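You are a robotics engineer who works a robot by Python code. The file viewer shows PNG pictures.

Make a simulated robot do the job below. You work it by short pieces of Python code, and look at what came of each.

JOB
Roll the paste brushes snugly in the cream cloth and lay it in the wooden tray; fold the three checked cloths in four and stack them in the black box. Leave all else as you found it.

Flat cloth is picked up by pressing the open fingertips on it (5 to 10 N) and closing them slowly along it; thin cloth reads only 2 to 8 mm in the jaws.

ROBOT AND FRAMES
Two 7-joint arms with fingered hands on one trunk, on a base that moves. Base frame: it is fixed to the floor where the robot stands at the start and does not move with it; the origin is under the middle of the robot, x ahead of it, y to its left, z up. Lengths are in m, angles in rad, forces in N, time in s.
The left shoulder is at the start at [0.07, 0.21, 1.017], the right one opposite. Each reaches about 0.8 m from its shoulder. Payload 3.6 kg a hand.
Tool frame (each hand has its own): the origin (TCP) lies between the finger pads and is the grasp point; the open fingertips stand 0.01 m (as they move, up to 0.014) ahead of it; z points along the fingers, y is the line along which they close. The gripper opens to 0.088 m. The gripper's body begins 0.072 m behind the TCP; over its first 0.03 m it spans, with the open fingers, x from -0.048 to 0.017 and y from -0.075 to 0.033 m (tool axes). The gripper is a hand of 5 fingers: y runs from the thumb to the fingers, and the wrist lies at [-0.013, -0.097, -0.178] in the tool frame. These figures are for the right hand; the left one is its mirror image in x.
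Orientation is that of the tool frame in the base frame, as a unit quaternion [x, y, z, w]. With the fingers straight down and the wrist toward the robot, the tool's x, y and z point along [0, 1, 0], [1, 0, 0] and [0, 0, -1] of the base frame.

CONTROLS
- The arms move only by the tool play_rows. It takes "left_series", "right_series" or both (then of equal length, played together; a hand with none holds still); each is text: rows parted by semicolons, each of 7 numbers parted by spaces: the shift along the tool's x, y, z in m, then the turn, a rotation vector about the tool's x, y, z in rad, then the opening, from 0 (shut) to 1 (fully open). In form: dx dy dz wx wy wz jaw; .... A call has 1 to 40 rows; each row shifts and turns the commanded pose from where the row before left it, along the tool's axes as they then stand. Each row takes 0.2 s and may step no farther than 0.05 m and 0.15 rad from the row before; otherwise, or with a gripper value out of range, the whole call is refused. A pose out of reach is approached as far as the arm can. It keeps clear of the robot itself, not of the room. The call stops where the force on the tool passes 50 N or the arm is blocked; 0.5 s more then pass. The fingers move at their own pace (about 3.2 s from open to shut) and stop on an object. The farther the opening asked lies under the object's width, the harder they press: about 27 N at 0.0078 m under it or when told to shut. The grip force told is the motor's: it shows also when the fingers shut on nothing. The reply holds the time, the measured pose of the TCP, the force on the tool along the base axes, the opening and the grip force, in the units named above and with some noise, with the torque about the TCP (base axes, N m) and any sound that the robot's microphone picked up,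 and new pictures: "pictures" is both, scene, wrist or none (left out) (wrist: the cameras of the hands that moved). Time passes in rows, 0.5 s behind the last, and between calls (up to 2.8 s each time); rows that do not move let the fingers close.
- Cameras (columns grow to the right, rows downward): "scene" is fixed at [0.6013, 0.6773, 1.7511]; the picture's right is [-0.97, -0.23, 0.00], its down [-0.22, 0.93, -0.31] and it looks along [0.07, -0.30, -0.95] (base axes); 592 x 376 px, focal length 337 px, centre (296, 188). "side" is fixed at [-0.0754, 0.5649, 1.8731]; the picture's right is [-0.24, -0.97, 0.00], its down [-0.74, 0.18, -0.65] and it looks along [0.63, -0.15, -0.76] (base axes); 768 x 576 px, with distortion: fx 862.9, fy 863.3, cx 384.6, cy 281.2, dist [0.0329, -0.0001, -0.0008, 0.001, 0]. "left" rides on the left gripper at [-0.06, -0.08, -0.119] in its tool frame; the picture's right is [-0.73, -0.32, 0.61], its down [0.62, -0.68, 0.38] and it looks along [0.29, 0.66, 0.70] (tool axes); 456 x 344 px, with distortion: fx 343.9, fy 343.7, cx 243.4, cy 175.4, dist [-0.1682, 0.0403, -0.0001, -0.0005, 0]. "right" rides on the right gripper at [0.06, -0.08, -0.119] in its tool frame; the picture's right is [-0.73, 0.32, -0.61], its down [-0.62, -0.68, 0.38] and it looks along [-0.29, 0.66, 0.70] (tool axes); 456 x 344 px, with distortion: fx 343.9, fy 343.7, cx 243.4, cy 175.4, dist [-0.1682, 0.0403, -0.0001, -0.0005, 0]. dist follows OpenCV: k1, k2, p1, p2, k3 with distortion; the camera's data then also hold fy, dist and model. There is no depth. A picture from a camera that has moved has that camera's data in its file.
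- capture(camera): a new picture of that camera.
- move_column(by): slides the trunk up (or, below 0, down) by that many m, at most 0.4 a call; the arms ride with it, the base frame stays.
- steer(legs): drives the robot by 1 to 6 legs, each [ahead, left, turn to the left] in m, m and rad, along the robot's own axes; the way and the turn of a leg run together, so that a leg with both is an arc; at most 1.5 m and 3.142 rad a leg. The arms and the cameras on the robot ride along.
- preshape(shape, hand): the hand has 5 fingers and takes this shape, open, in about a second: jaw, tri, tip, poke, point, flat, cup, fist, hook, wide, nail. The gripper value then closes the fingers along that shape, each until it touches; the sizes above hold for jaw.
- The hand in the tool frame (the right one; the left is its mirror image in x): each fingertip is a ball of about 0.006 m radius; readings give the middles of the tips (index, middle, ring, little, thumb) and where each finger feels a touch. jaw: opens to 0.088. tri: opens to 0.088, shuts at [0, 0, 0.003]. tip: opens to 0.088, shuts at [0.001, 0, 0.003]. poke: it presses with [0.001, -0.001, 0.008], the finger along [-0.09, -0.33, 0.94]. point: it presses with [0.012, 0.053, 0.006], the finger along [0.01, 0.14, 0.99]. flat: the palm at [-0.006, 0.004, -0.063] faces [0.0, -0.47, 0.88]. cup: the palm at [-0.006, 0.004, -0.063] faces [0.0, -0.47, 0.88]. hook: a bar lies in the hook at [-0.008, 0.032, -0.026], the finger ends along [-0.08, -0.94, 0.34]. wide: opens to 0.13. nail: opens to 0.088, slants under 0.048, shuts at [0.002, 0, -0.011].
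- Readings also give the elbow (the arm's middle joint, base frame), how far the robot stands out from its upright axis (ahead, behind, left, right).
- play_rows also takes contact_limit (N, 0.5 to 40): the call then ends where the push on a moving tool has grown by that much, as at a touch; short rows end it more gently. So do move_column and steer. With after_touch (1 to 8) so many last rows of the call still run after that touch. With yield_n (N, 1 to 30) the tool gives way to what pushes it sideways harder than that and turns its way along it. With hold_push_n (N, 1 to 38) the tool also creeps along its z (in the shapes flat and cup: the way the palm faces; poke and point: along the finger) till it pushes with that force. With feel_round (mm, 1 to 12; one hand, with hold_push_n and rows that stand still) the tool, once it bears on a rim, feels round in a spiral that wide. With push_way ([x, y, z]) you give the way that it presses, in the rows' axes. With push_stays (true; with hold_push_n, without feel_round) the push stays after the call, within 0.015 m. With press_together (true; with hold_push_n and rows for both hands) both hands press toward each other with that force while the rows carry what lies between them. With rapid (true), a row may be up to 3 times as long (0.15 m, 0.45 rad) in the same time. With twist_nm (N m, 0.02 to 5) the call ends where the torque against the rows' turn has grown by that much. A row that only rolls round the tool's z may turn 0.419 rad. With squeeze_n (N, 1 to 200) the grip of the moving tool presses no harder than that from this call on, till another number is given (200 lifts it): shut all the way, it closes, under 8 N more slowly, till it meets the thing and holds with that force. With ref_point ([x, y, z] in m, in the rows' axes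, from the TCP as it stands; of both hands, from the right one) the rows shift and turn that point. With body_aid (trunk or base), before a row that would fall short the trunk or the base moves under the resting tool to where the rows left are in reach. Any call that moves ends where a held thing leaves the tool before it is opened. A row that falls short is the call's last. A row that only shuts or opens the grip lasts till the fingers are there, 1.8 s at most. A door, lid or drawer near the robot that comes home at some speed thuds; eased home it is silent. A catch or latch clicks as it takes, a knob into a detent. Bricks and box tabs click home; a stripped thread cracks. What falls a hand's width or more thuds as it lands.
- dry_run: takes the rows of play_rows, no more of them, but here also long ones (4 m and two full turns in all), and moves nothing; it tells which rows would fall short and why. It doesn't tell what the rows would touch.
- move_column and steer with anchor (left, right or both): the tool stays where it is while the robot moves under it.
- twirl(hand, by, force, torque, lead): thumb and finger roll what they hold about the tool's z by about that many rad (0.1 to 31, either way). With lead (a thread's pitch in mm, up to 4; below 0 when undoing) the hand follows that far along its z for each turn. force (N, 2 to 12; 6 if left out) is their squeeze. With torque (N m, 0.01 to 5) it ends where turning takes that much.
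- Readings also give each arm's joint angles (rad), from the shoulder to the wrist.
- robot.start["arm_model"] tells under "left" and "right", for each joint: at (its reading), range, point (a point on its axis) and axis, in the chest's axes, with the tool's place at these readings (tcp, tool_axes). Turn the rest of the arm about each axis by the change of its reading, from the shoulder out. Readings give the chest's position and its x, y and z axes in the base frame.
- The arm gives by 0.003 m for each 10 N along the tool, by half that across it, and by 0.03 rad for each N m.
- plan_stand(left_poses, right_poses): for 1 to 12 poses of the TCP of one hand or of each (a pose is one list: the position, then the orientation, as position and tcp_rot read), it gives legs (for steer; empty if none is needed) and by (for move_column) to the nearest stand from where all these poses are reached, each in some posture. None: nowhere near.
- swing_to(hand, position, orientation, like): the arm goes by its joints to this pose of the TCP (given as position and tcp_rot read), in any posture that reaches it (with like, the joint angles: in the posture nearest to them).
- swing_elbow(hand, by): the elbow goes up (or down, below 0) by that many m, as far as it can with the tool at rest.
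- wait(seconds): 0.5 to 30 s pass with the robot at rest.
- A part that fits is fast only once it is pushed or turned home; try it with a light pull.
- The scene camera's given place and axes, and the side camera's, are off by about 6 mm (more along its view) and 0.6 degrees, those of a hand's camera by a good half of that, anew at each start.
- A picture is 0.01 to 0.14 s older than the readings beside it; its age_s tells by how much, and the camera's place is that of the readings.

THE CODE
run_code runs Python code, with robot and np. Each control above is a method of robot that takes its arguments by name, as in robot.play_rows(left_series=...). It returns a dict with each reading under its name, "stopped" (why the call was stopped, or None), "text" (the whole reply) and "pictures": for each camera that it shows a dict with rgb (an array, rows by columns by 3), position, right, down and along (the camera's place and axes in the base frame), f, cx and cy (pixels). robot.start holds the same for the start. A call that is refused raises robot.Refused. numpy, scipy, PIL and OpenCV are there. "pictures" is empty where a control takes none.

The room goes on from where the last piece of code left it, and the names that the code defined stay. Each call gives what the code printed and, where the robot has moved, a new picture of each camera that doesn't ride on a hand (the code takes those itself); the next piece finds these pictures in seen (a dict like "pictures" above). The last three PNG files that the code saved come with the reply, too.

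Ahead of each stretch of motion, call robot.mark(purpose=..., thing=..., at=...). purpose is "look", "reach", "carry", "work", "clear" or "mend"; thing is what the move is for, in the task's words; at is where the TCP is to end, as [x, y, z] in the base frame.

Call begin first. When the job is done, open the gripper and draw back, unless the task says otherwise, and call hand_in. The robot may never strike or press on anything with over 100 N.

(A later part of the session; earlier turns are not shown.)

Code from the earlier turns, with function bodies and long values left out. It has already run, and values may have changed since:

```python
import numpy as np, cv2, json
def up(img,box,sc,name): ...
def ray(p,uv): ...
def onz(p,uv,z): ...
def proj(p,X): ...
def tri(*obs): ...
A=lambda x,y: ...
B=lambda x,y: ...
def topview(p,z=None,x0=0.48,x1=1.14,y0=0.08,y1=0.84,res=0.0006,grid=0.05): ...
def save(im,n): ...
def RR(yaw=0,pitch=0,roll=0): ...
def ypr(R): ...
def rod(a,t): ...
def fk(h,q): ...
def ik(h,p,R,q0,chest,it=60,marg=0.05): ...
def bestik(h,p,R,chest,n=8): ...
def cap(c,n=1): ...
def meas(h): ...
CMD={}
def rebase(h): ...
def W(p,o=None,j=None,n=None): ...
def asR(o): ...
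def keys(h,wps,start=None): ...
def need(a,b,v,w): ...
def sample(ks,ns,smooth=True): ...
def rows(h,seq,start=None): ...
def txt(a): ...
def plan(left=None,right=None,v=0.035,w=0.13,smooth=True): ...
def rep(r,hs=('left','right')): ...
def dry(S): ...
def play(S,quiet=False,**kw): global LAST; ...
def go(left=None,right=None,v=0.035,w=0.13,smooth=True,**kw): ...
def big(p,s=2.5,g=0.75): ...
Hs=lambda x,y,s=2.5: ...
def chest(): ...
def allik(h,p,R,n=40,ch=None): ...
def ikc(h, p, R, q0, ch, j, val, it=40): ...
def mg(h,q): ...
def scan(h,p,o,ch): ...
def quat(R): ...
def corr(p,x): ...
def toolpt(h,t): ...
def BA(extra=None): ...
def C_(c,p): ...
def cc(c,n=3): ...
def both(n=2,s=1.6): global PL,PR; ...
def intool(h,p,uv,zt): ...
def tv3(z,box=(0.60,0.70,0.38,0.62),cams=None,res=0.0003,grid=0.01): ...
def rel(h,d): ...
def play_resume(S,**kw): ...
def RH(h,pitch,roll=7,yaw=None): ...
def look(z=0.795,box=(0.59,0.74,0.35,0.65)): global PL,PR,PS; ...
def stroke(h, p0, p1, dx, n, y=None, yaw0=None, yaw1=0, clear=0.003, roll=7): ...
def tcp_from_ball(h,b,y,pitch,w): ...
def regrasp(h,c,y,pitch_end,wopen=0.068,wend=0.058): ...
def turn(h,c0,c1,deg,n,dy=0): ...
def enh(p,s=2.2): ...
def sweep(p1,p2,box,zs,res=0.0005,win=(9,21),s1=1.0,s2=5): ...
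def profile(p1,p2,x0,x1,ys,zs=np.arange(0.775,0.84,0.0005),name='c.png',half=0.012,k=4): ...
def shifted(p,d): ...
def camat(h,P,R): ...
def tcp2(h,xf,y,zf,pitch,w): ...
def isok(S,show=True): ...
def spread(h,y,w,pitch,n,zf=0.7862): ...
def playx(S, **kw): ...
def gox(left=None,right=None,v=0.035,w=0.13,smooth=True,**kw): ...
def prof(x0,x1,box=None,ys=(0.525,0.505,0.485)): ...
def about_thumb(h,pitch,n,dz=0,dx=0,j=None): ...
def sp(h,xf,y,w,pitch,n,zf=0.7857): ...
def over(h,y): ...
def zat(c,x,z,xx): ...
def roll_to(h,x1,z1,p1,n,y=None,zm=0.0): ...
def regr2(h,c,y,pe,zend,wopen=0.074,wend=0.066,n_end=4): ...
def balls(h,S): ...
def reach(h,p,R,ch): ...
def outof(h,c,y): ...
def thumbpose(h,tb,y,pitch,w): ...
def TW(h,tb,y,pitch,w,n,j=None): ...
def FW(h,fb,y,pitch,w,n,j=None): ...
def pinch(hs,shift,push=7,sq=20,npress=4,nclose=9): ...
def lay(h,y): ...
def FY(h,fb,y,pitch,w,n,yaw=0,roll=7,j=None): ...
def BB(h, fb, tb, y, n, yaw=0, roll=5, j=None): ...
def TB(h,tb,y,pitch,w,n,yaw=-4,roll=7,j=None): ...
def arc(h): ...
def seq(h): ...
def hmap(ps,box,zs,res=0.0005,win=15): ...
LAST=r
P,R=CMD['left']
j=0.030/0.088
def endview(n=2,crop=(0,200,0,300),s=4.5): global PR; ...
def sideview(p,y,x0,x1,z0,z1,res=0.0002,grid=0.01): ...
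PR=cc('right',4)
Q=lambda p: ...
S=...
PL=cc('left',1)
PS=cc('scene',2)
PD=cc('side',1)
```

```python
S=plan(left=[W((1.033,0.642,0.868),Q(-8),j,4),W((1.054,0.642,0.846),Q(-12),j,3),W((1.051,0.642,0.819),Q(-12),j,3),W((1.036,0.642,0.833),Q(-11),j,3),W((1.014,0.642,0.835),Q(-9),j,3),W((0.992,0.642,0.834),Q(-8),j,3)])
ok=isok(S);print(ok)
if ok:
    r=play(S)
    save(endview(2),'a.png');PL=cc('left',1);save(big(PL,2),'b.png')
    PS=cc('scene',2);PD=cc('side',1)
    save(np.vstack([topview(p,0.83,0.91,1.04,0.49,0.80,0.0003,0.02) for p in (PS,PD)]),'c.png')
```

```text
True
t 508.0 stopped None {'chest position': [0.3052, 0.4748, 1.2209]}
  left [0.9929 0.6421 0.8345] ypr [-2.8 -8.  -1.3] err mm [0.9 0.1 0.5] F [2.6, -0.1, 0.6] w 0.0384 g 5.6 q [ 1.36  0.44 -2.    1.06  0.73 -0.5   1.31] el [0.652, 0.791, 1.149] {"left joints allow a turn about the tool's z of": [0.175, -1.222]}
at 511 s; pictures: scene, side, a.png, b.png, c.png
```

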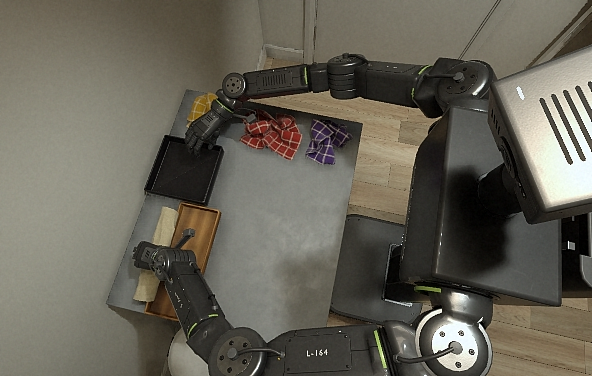

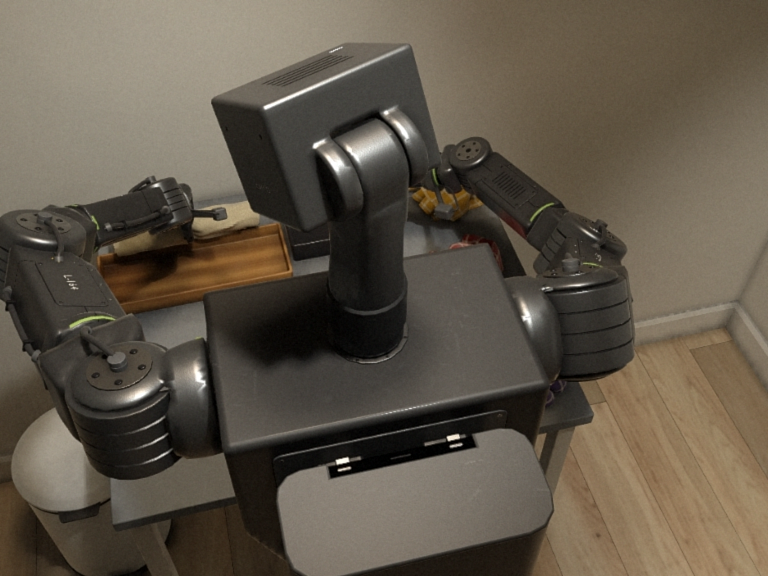

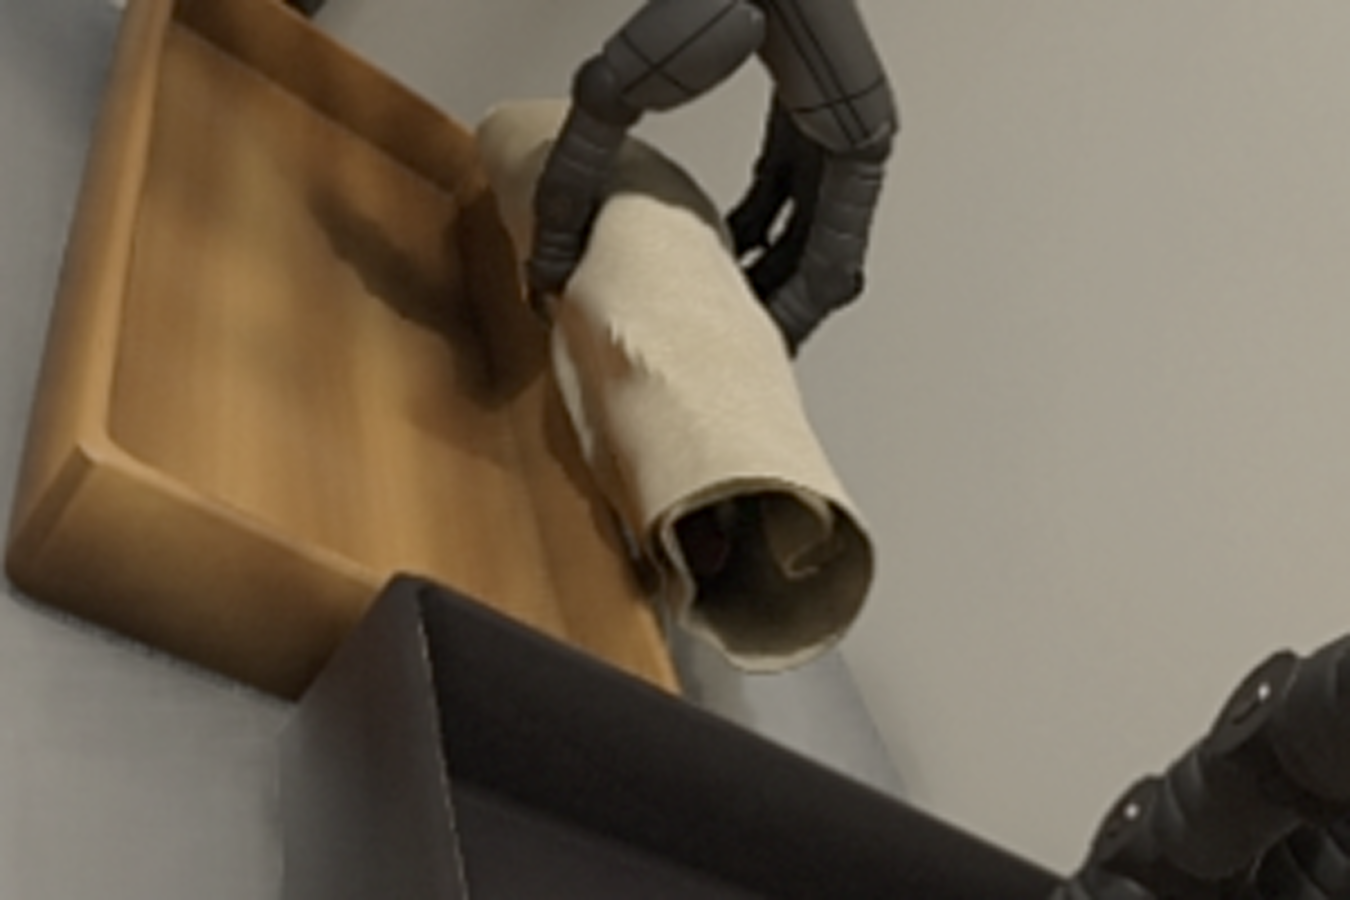

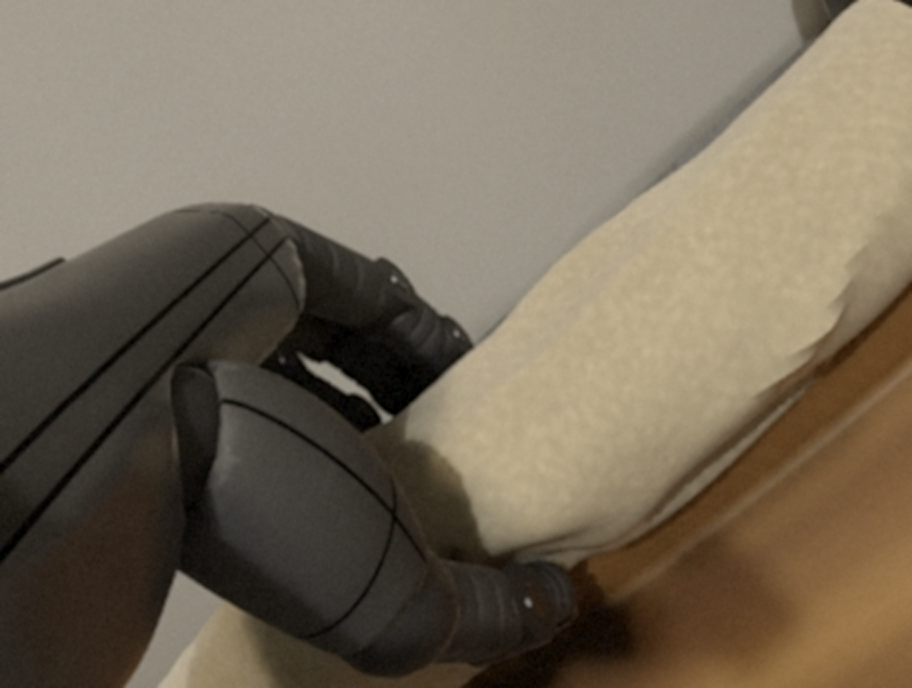

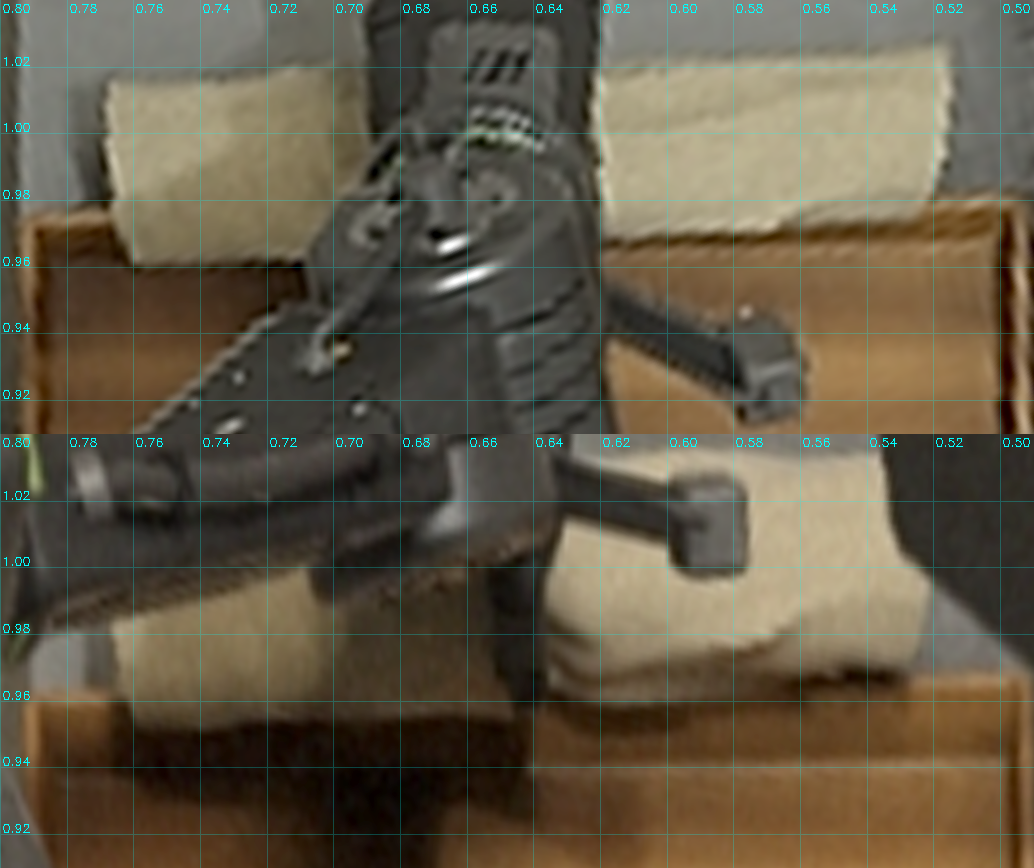

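```python
PR=cc('right',4)
save(np.hstack([sideview(PR,0.521,0.92,1.06,0.77,0.89),sideview(PR,0.56,0.92,1.06,0.77,0.89)]),'a.png')
save(np.hstack([topview(PS,0.811,0.85,1.03,0.46,0.83,0.0005,0.02),topview(PD,0.811,0.85,1.03,0.46,0.83,0.0005,0.02)]),'c.png')
print(LAST['left_fingertips'],LAST.get('left_touch'),LAST['left_moment'])
```

```text
[[-0.0052, 0.027, 0.0026], [0.0089, 0.026, 0.0022], [0.0248, 0.0228, 0.0015], [0.0358, 0.0215, -0.0101], [-0.0008, -0.0253, 0.002]] None [0.0, 0.02, -0.05]
at 514 s; pictures: a.png, c.png
```

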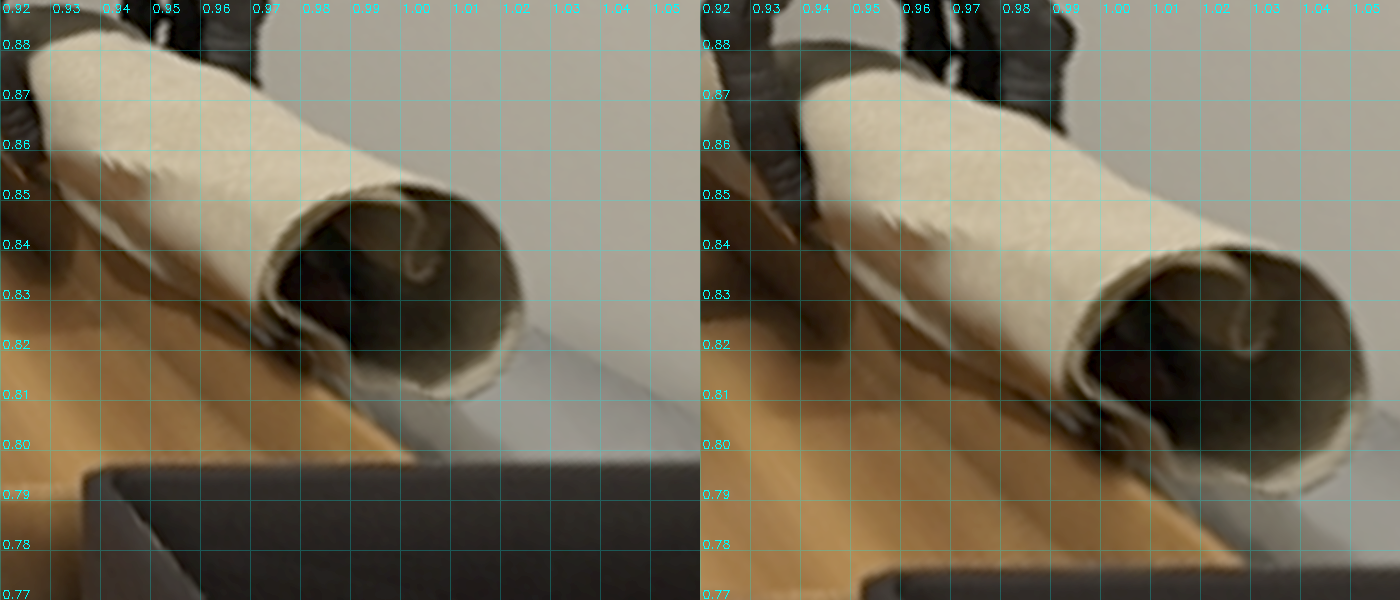

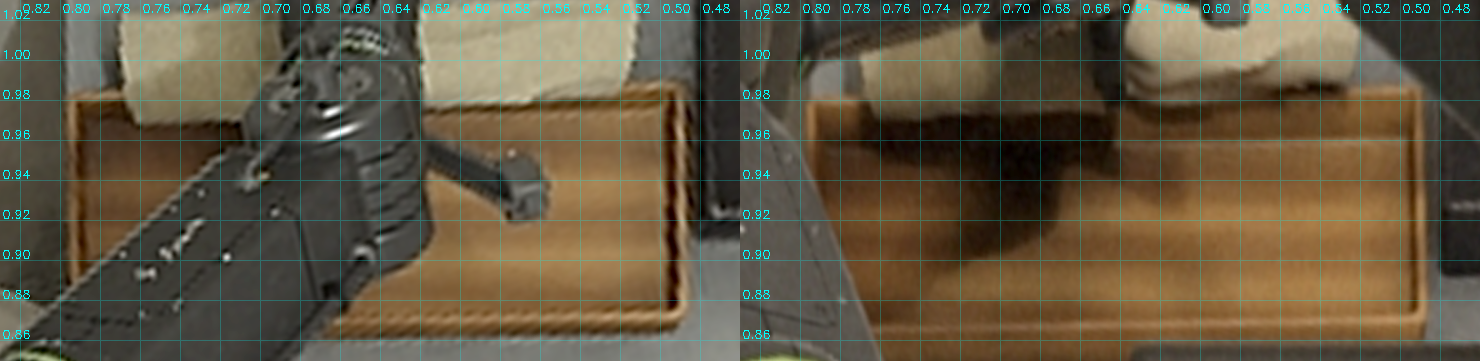

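```python
robot.mark(purpose='carry',thing='rolled brushes to the wooden tray',at=[0.920,0.642,0.806])
S=plan(left=[W((0.992,0.642,0.843),Q(-8),j,2),W((0.972,0.642,0.844),Q(-8),j,3),W((0.955,0.642,0.840),Q(-8),j,2),W((0.943,0.642,0.830),Q(-8),j,2)])
ok=isok(S);print(ok)
if ok:
    r=play(S)
    save(endview(2),'a.png');PL=cc('left',1)
    save(np.hstack([sideview(PR,0.521,0.87,1.01,0.77,0.89),big(PL,600/344)]),'b.png')
    PS=cc('scene',2);PD=cc('side',1)
    save(np.vstack([topview(p,0.815,0.85,1.0,0.48,0.81,0.0003,0.02) for p in (PS,PD)]),'c.png')
```

```text
True
t 516.1 stopped None {'chest position': [0.3052, 0.4751, 1.2212]}
  left [0.9432 0.6416 0.8293] ypr [-2.8 -7.9 -1.3] err mm [ 0.2 -0.4 -0.7] F [0.8, 0.2, -1.2] w 0.0384 g 4.9 q [ 1.34  0.58 -1.97  1.35  0.51 -0.64  1.5 ] el [0.634, 0.829, 1.149] {"left joints allow a turn about the tool's z of": [0.698, -1.745]}
at 516 s; pictures: scene, side, a.png, b.png, c.png
```

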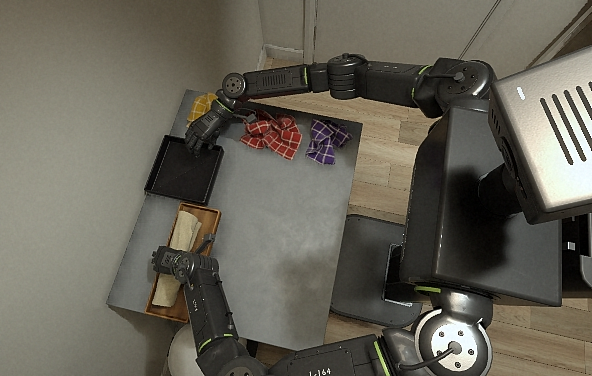

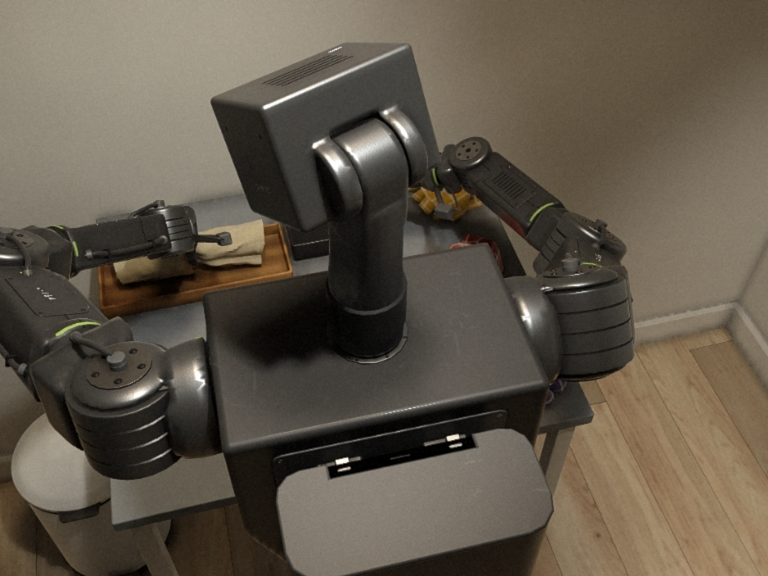

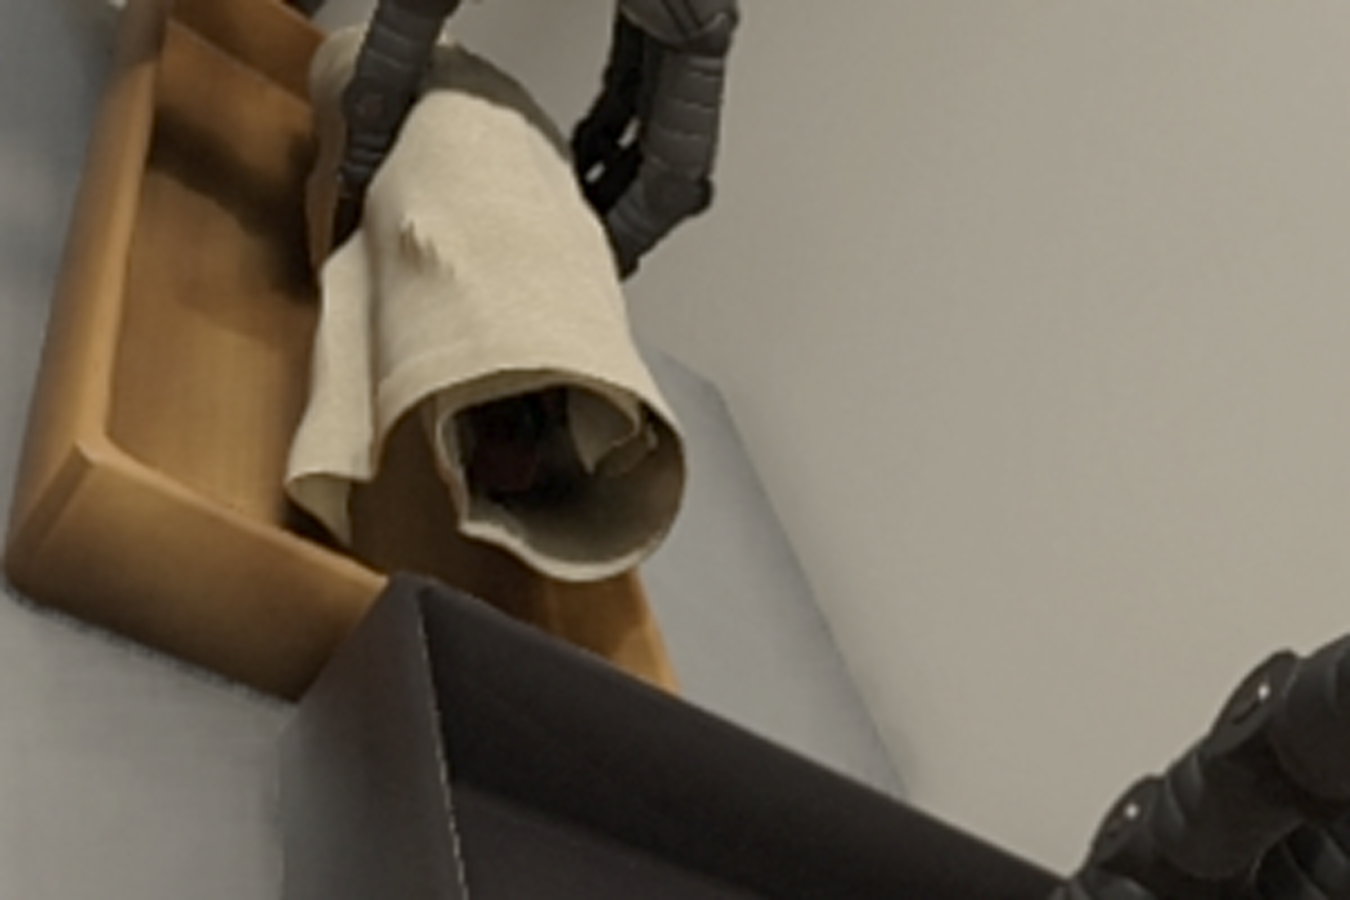

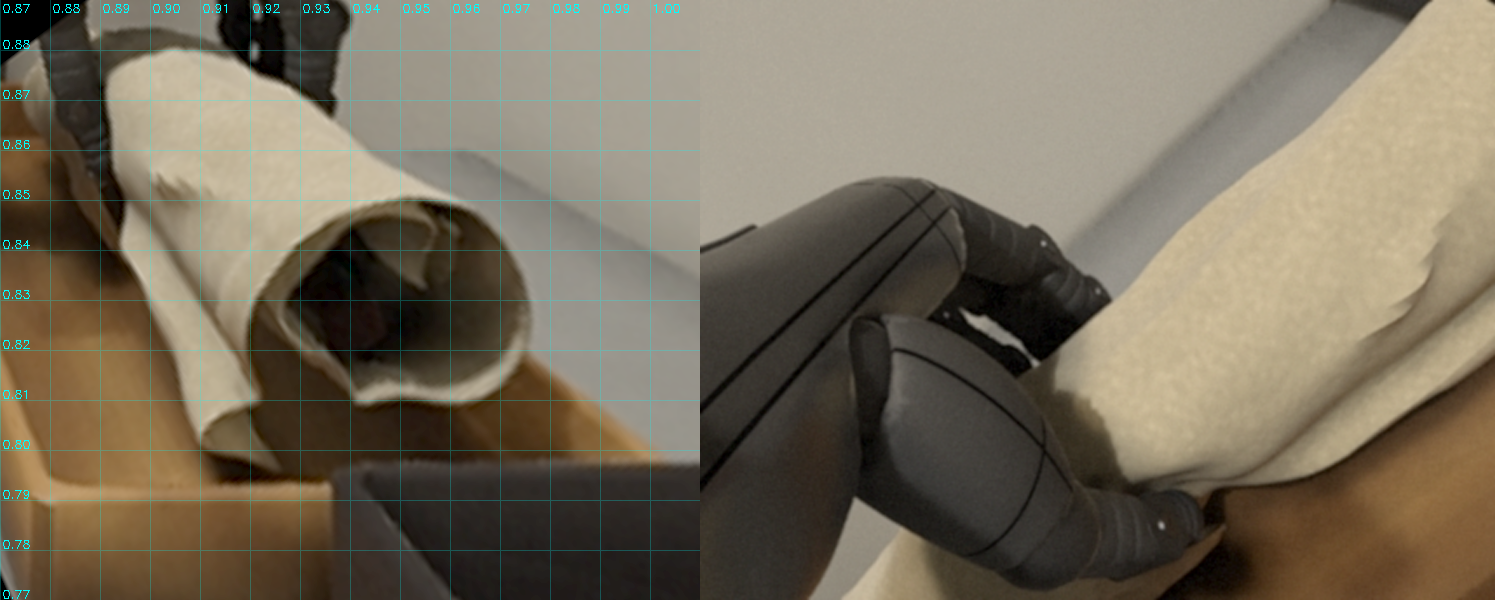

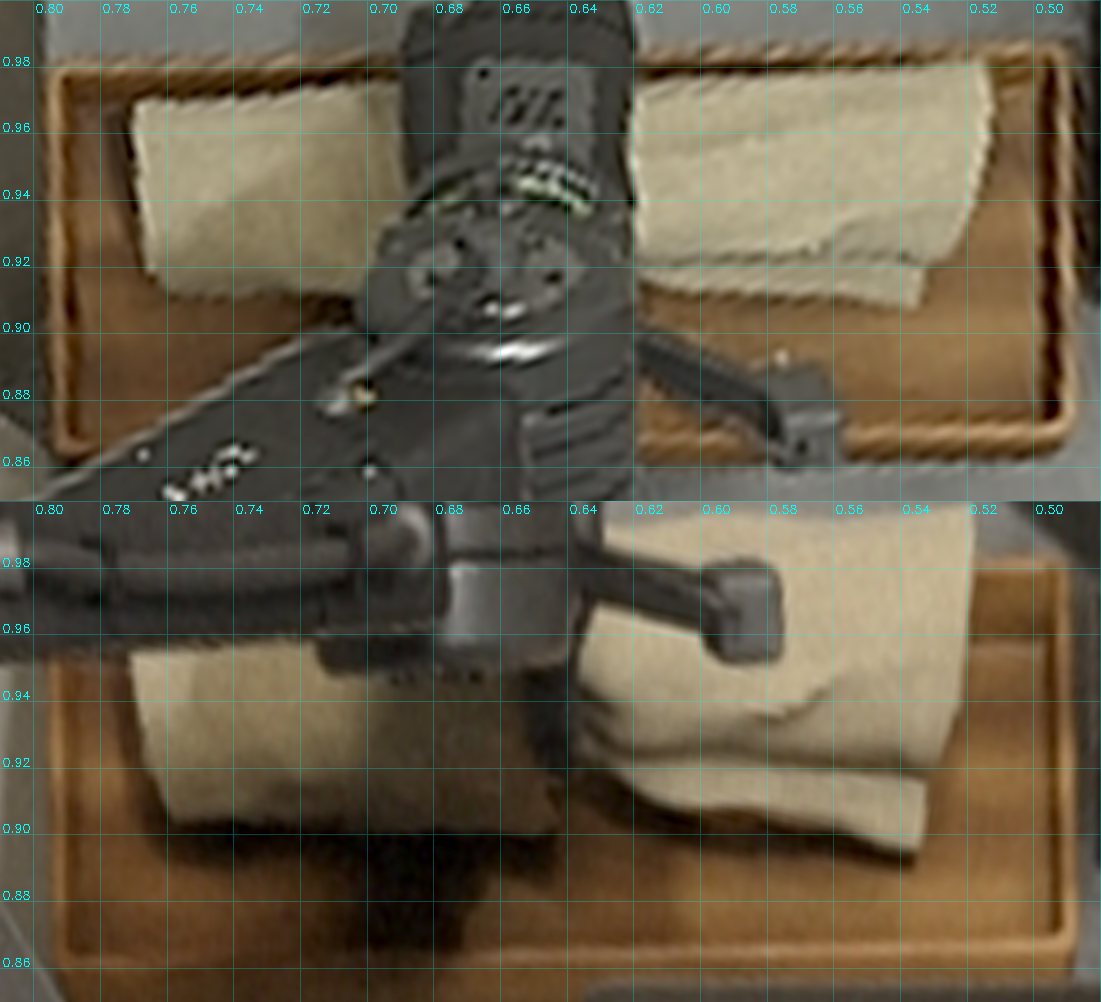

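```python
S=plan(left=[W((0.934,0.642,0.819),Q(-6),j,3),W((0.927,0.642,0.811),Q(-4),j,3),W((0.923,0.642,0.803),Q(-3),j,4)])
r=play(S,contact_limit=3)
print(LAST['left_fingertips'])
save(endview(2),'a.png');PL=cc('left',1)
save(np.hstack([sideview(PR,0.521,0.86,1.0,0.77,0.89),big(PL,600/344)]),'b.png')
PS=cc('scene',2);PD=cc('side',1)
save(np.vstack([topview(p,0.808,0.85,1.0,0.48,0.81,0.0003,0.02) for p in (PS,PD)]),'c.png')
```

```text
t 518.3 stopped stopped in row 9 (left hand): the force on the tool changed by as much as was asked; the commanded pose now lies on the row's line, as far along as the tool got {'chest position': [0.3051, 0.4751, 1.2212], 'stopped in row 9 (left hand)': "the force on the tool changed by as much as was asked; the commanded pose now lies on the row's line, as far along as the tool got"}
  left [0.9269 0.6416 0.8108] ypr [-2.8 -4.  -1.1] err mm [ 3.9 -0.4  7.8] F [0.1, -0.1, -0.4] w 0.0384 g 4.9 q [ 1.33  0.57 -1.99  1.35  0.58 -0.64  1.45] el [0.634, 0.827, 1.144] {"left joints allow a turn about the tool's z of": [0.524, -1.571]}
[[-0.0052, 0.027, 0.0026], [0.0091, 0.0262, 0.0021], [0.0248, 0.0228, 0.0015], [0.0358, 0.0215, -0.0101], [-0.0007, -0.0252, 0.002]]
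at 518 s; pictures: scene, side, a.png, b.png, c.png
```

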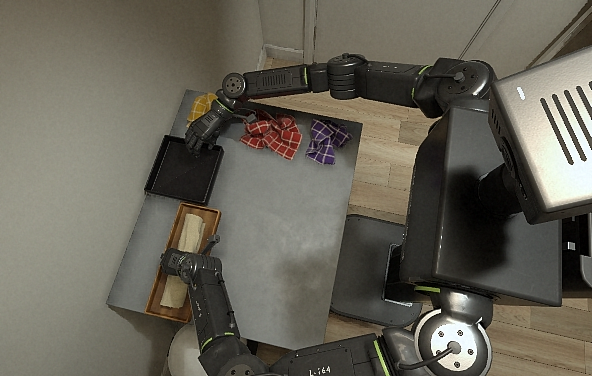

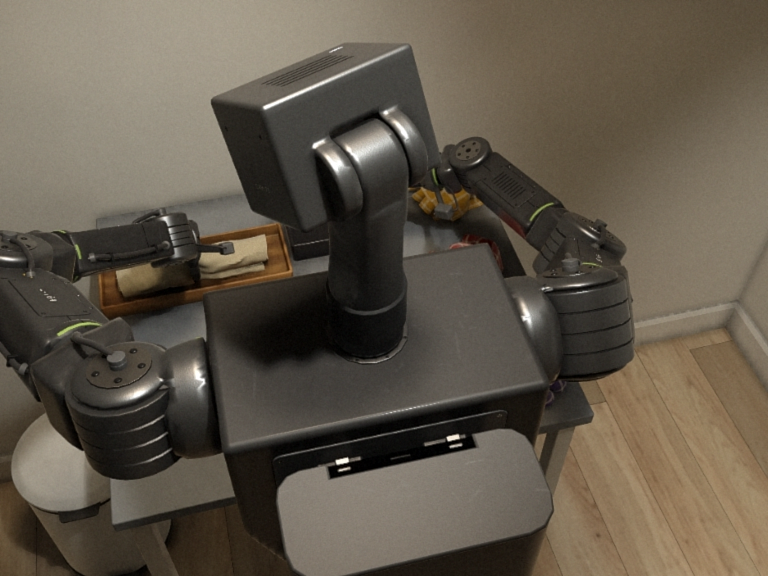

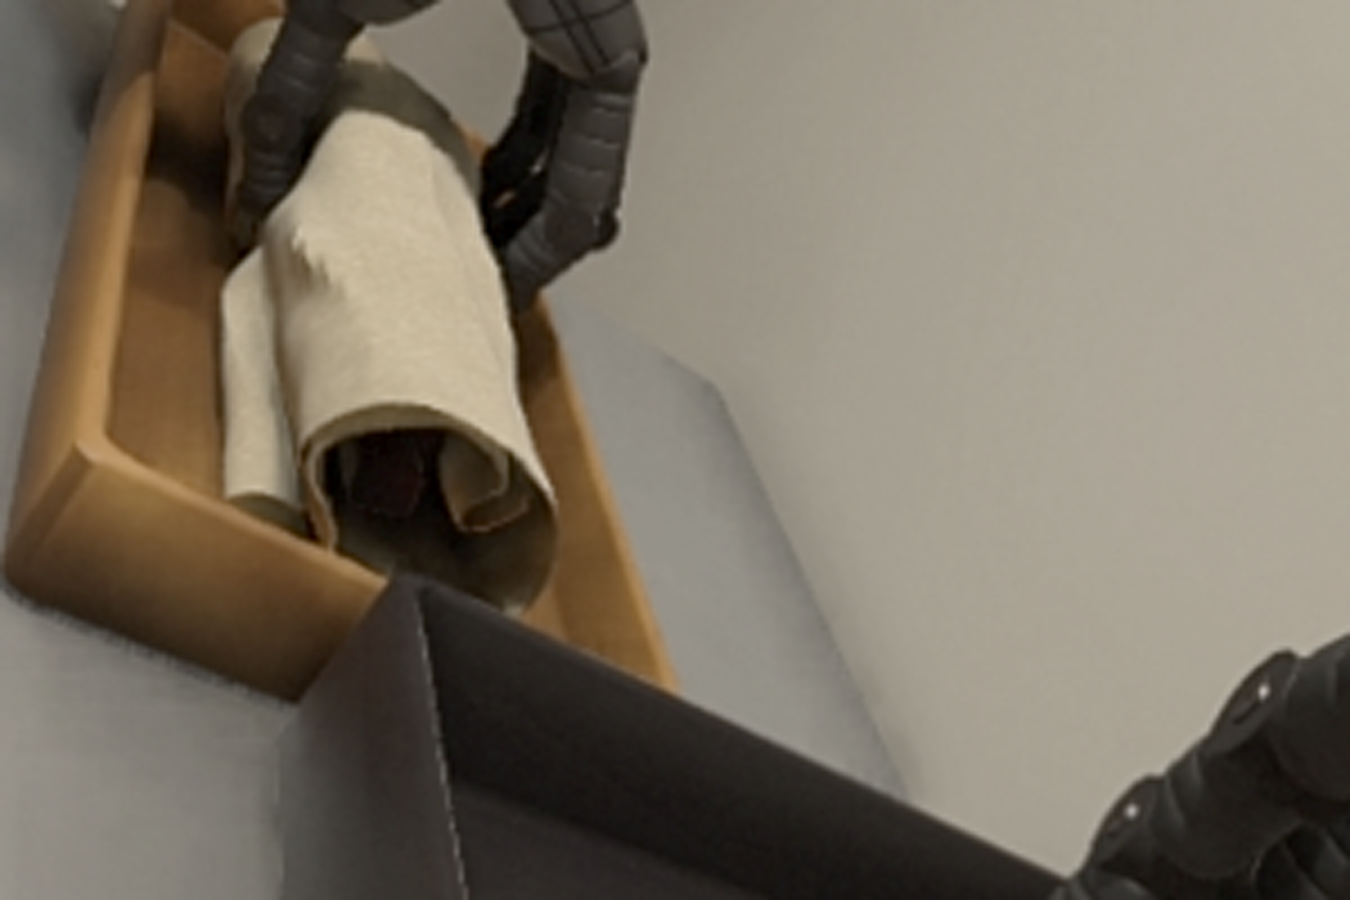

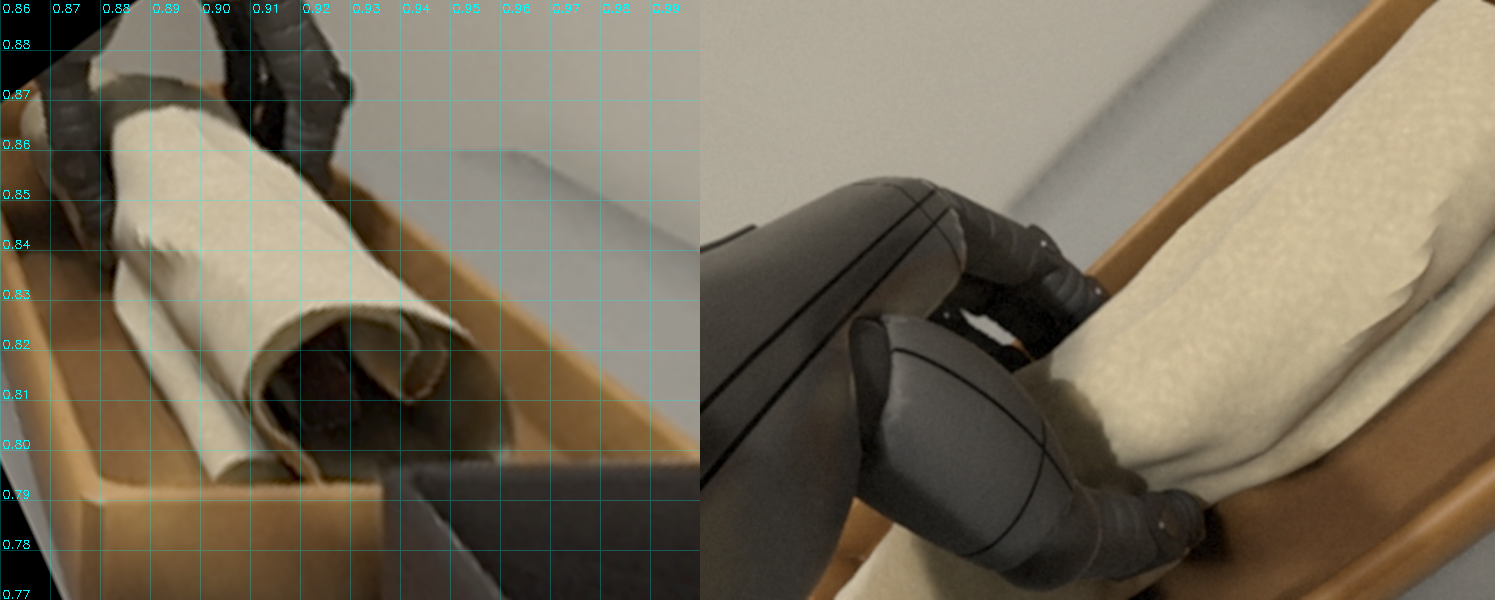

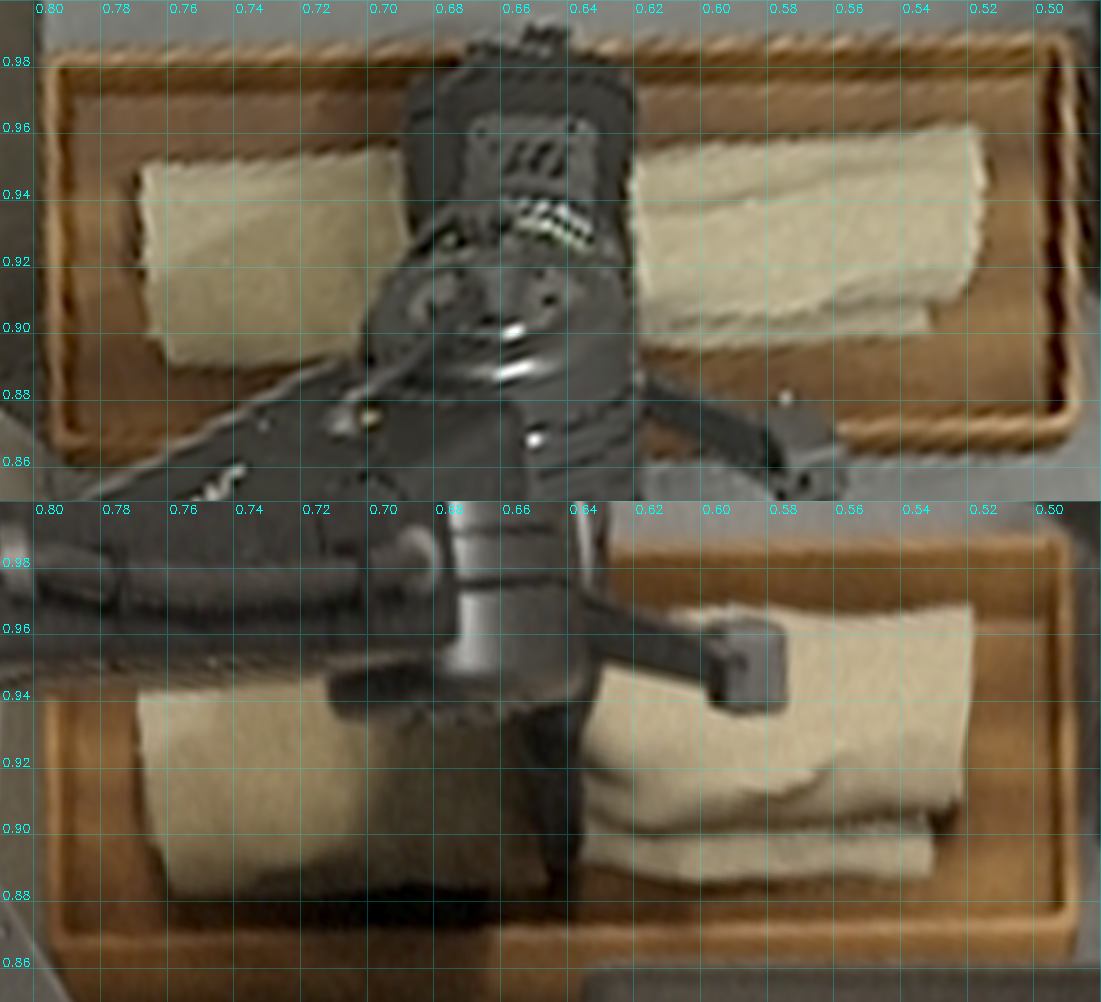

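```python
rebase('left')
Q=lambda p,yw=-4.0:RH('left',p,1,yw)
S=plan(left=[W((0.920,0.642,0.8093),Q(-3,-3.5),j,3),W((0.911,0.642,0.8088),Q(-2),j,4)])
r=play(S)
save(endview(2),'a.png');PL=cc('left',1)
save(np.hstack([sideview(PR,0.521,0.86,1.0,0.77,0.89),big(PL,600/344)]),'b.png')
PS=cc('scene',2);PD=cc('side',1)
save(np.vstack([topview(p,0.808,0.85,1.0,0.48,0.81,0.0003,0.02) for p in (PS,PD)]),'c.png')
```

```text
t 520.2 stopped None {'chest position': [0.3048, 0.4749, 1.2213]}
  left [0.9114 0.6427 0.81  ] ypr [-4.  -1.5 -0.9] err mm [0.4 0.7 1.2] F [1.3, -0.4, 1.8] w 0.0384 g 5.1 q [ 1.34  0.6  -2.    1.4   0.63 -0.65  1.41] el [0.632, 0.834, 1.149] {"left joints allow a turn about the tool's z of": [0.524, -1.745]}
at 523 s; pictures: scene, side, a.png, b.png, c.png
```

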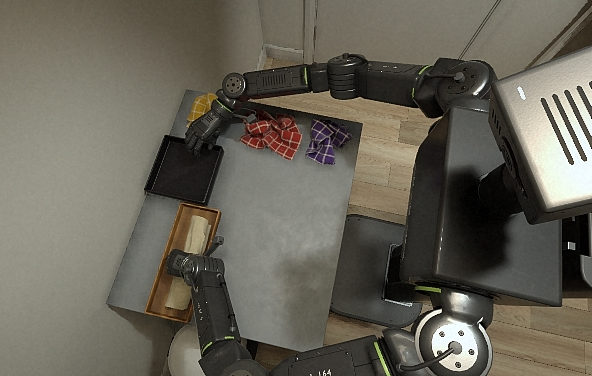

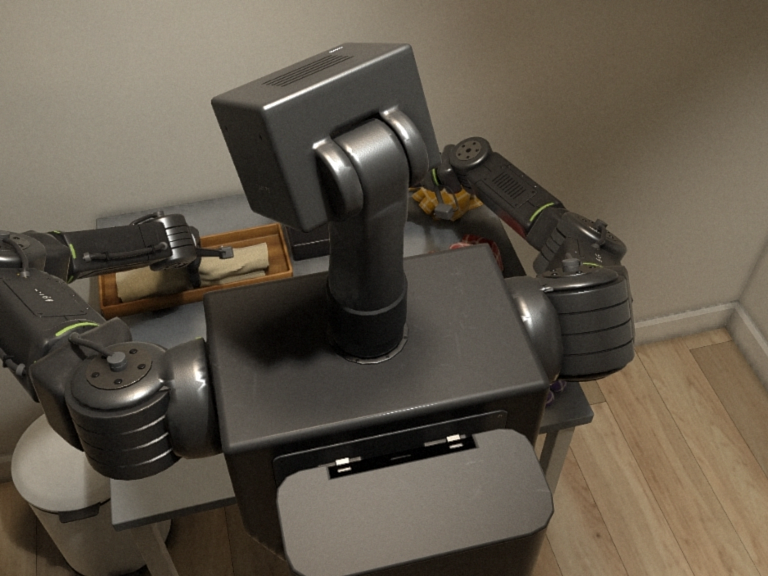

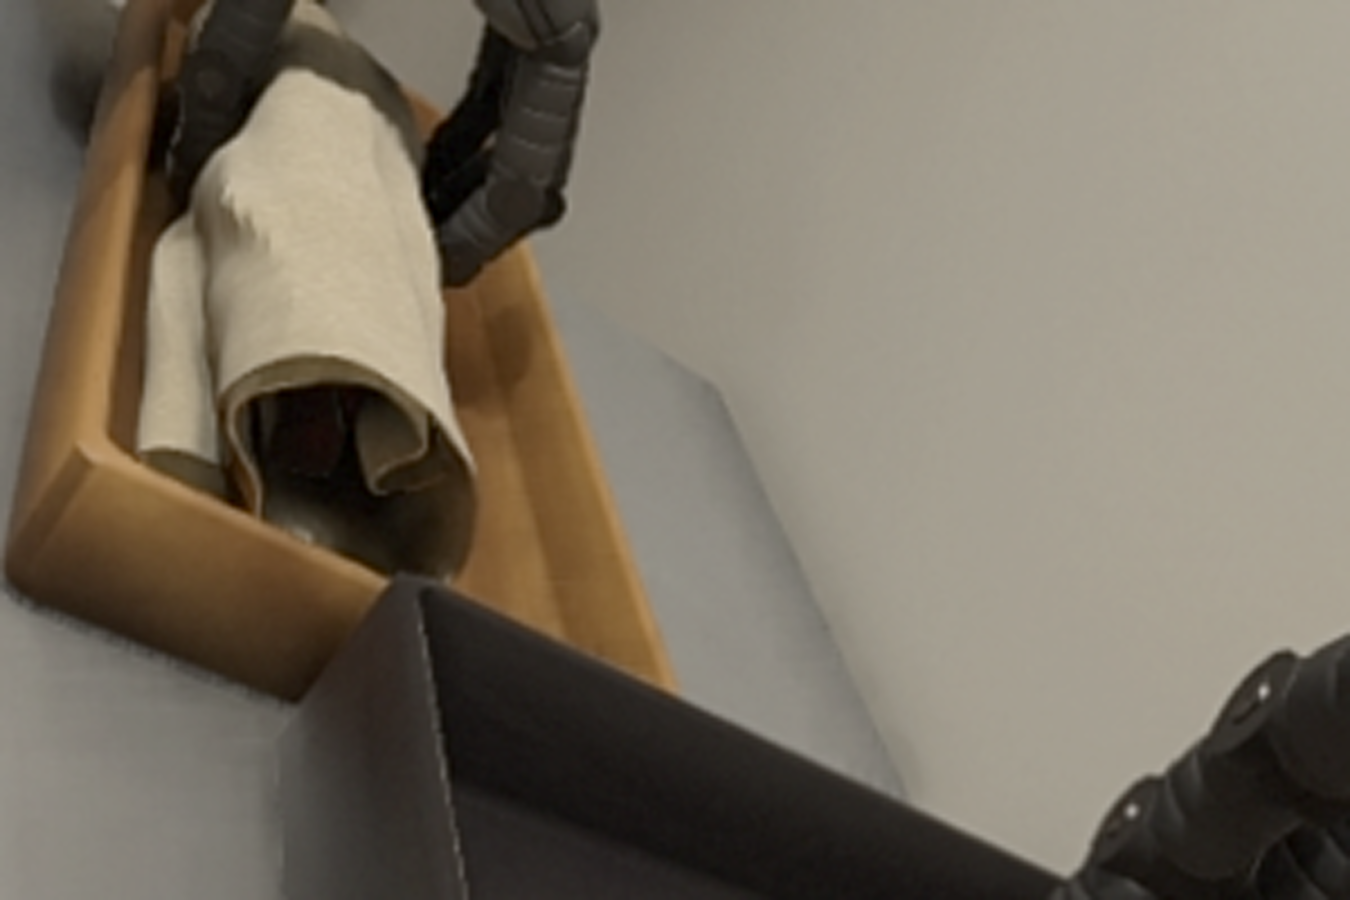

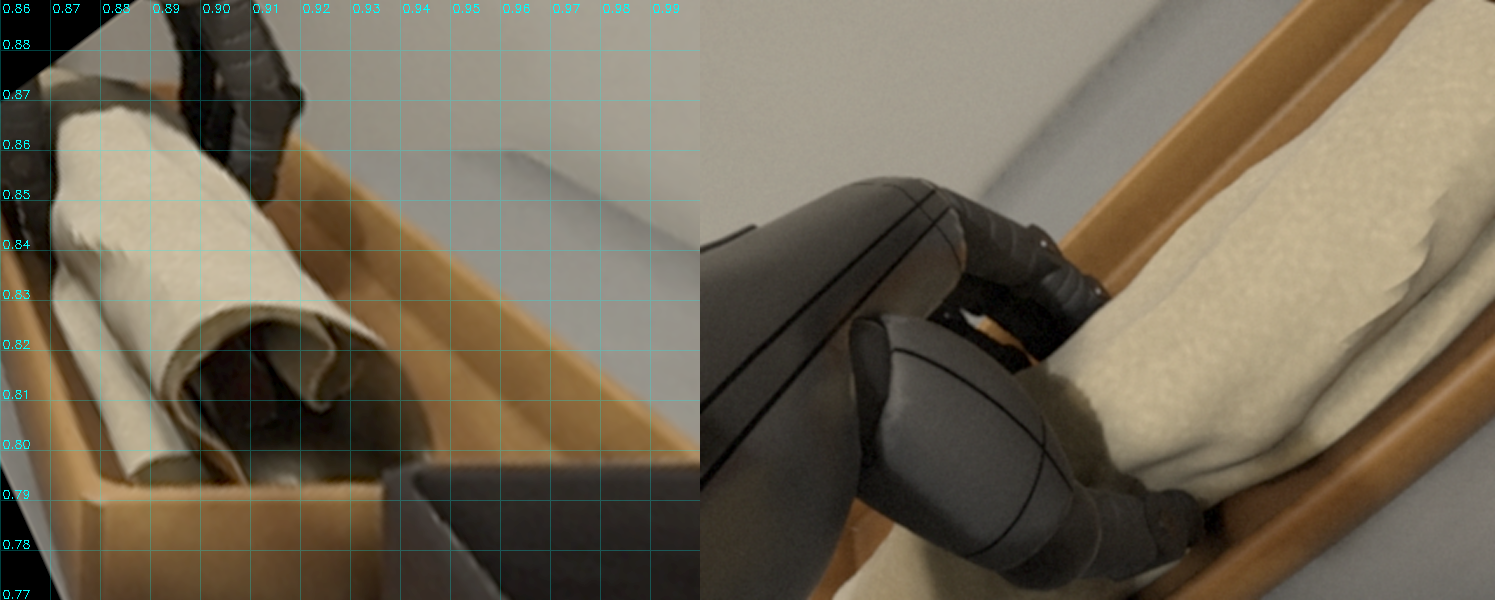

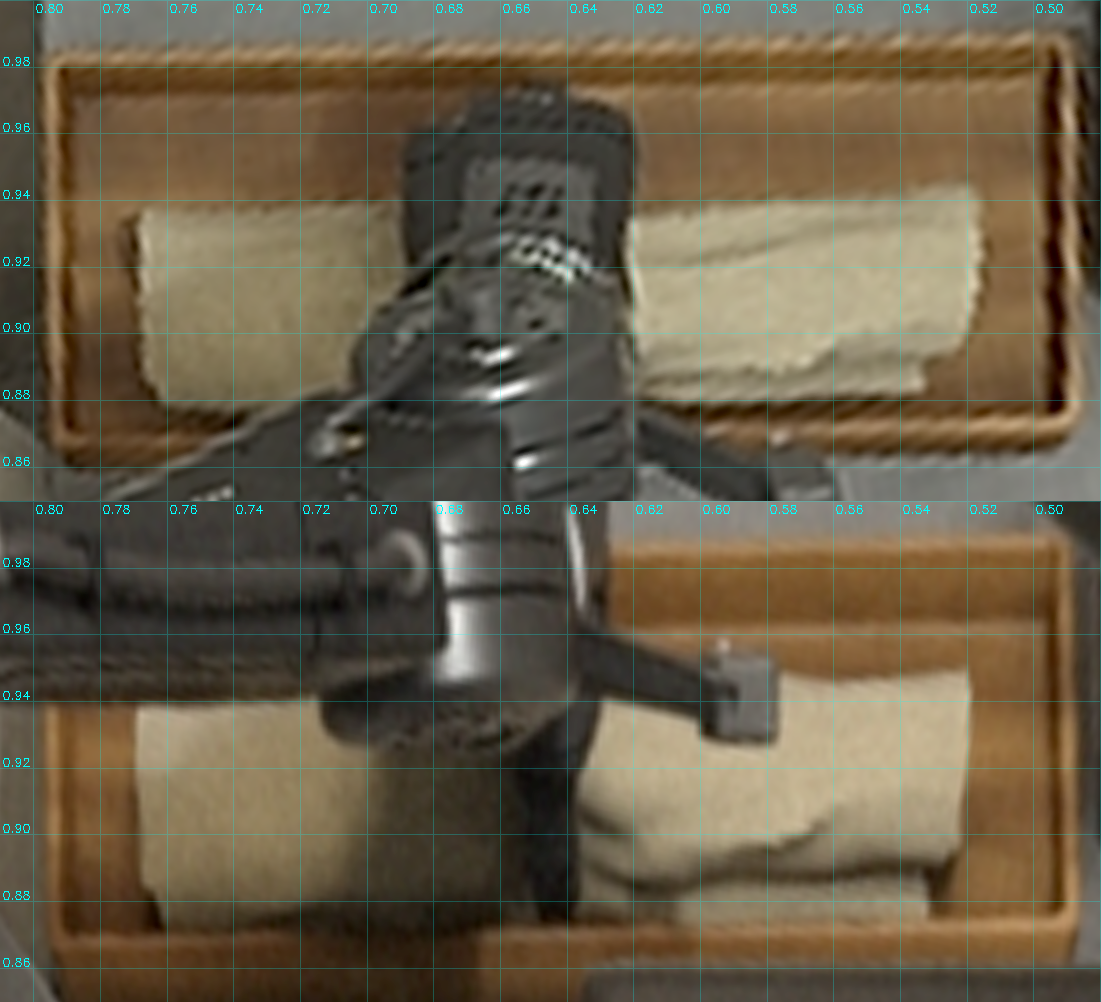

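```python
robot.mark(purpose='carry',thing='rolled brushes: settle against the tray wall',at=[0.90,0.642,0.815])
k=dict(yaw=-1.5,roll=1)
B=lambda fb,tb,n:BB('left',fb,tb,0.6425,n,**k)
S=plan(left=[B((0.938,0.8075),(0.8825,0.809),3),B((0.937,0.803),(0.881,0.826),4),B((0.926,0.801),(0.870,0.824),4)])
balls('left',S)
ok=isok(S);print(ok)
if ok:
    r=playx(S)
    save(endview(2),'a.png');PL=cc('left',1)
    save(np.hstack([sideview(PR,0.521,0.86,1.0,0.77,0.89),big(PL,600/344)]),'b.png')
    PS=cc('scene',2);PD=cc('side',1)
    save(np.vstack([topview(p,0.808,0.85,1.0,0.48,0.81,0.0003,0.02) for p in (PS,PD)]),'c.png')
```

```text
[0.934 0.807] [0.887 0.806] -1
[0.936 0.807] [0.885 0.807] 0
[0.938 0.808] [0.882 0.809] 1
[0.938 0.807] [0.882 0.813] 7
[0.938 0.806] [0.881 0.818] 12
[0.938 0.805] [0.881 0.822] 17
[0.937 0.803] [0.881 0.826] 22
[0.936 0.803] [0.88  0.826] 22
[0.933 0.803] [0.878 0.826] 22
[0.93  0.802] [0.874 0.825] 22
[0.926 0.801] [0.87  0.824] 22
True
t 526.7 stopped None {'chest position': [0.3053, 0.475, 1.2213]}
  left [0.8995 0.6423 0.816 ] ypr [-1.5 22.6 -0.9] err mm [0.4 0.5 0.6] F [-0.5, -0.5, 0.7] w 0.0483 g 0.0 q [ 1.4   0.44 -2.01  1.08  1.49 -0.84  0.74] el [0.655, 0.79, 1.161] {"left joints allow a turn about the tool's z of": [0.873, -1.047]}
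at 527 s; pictures: scene, side, a.png, b.png, c.png
```

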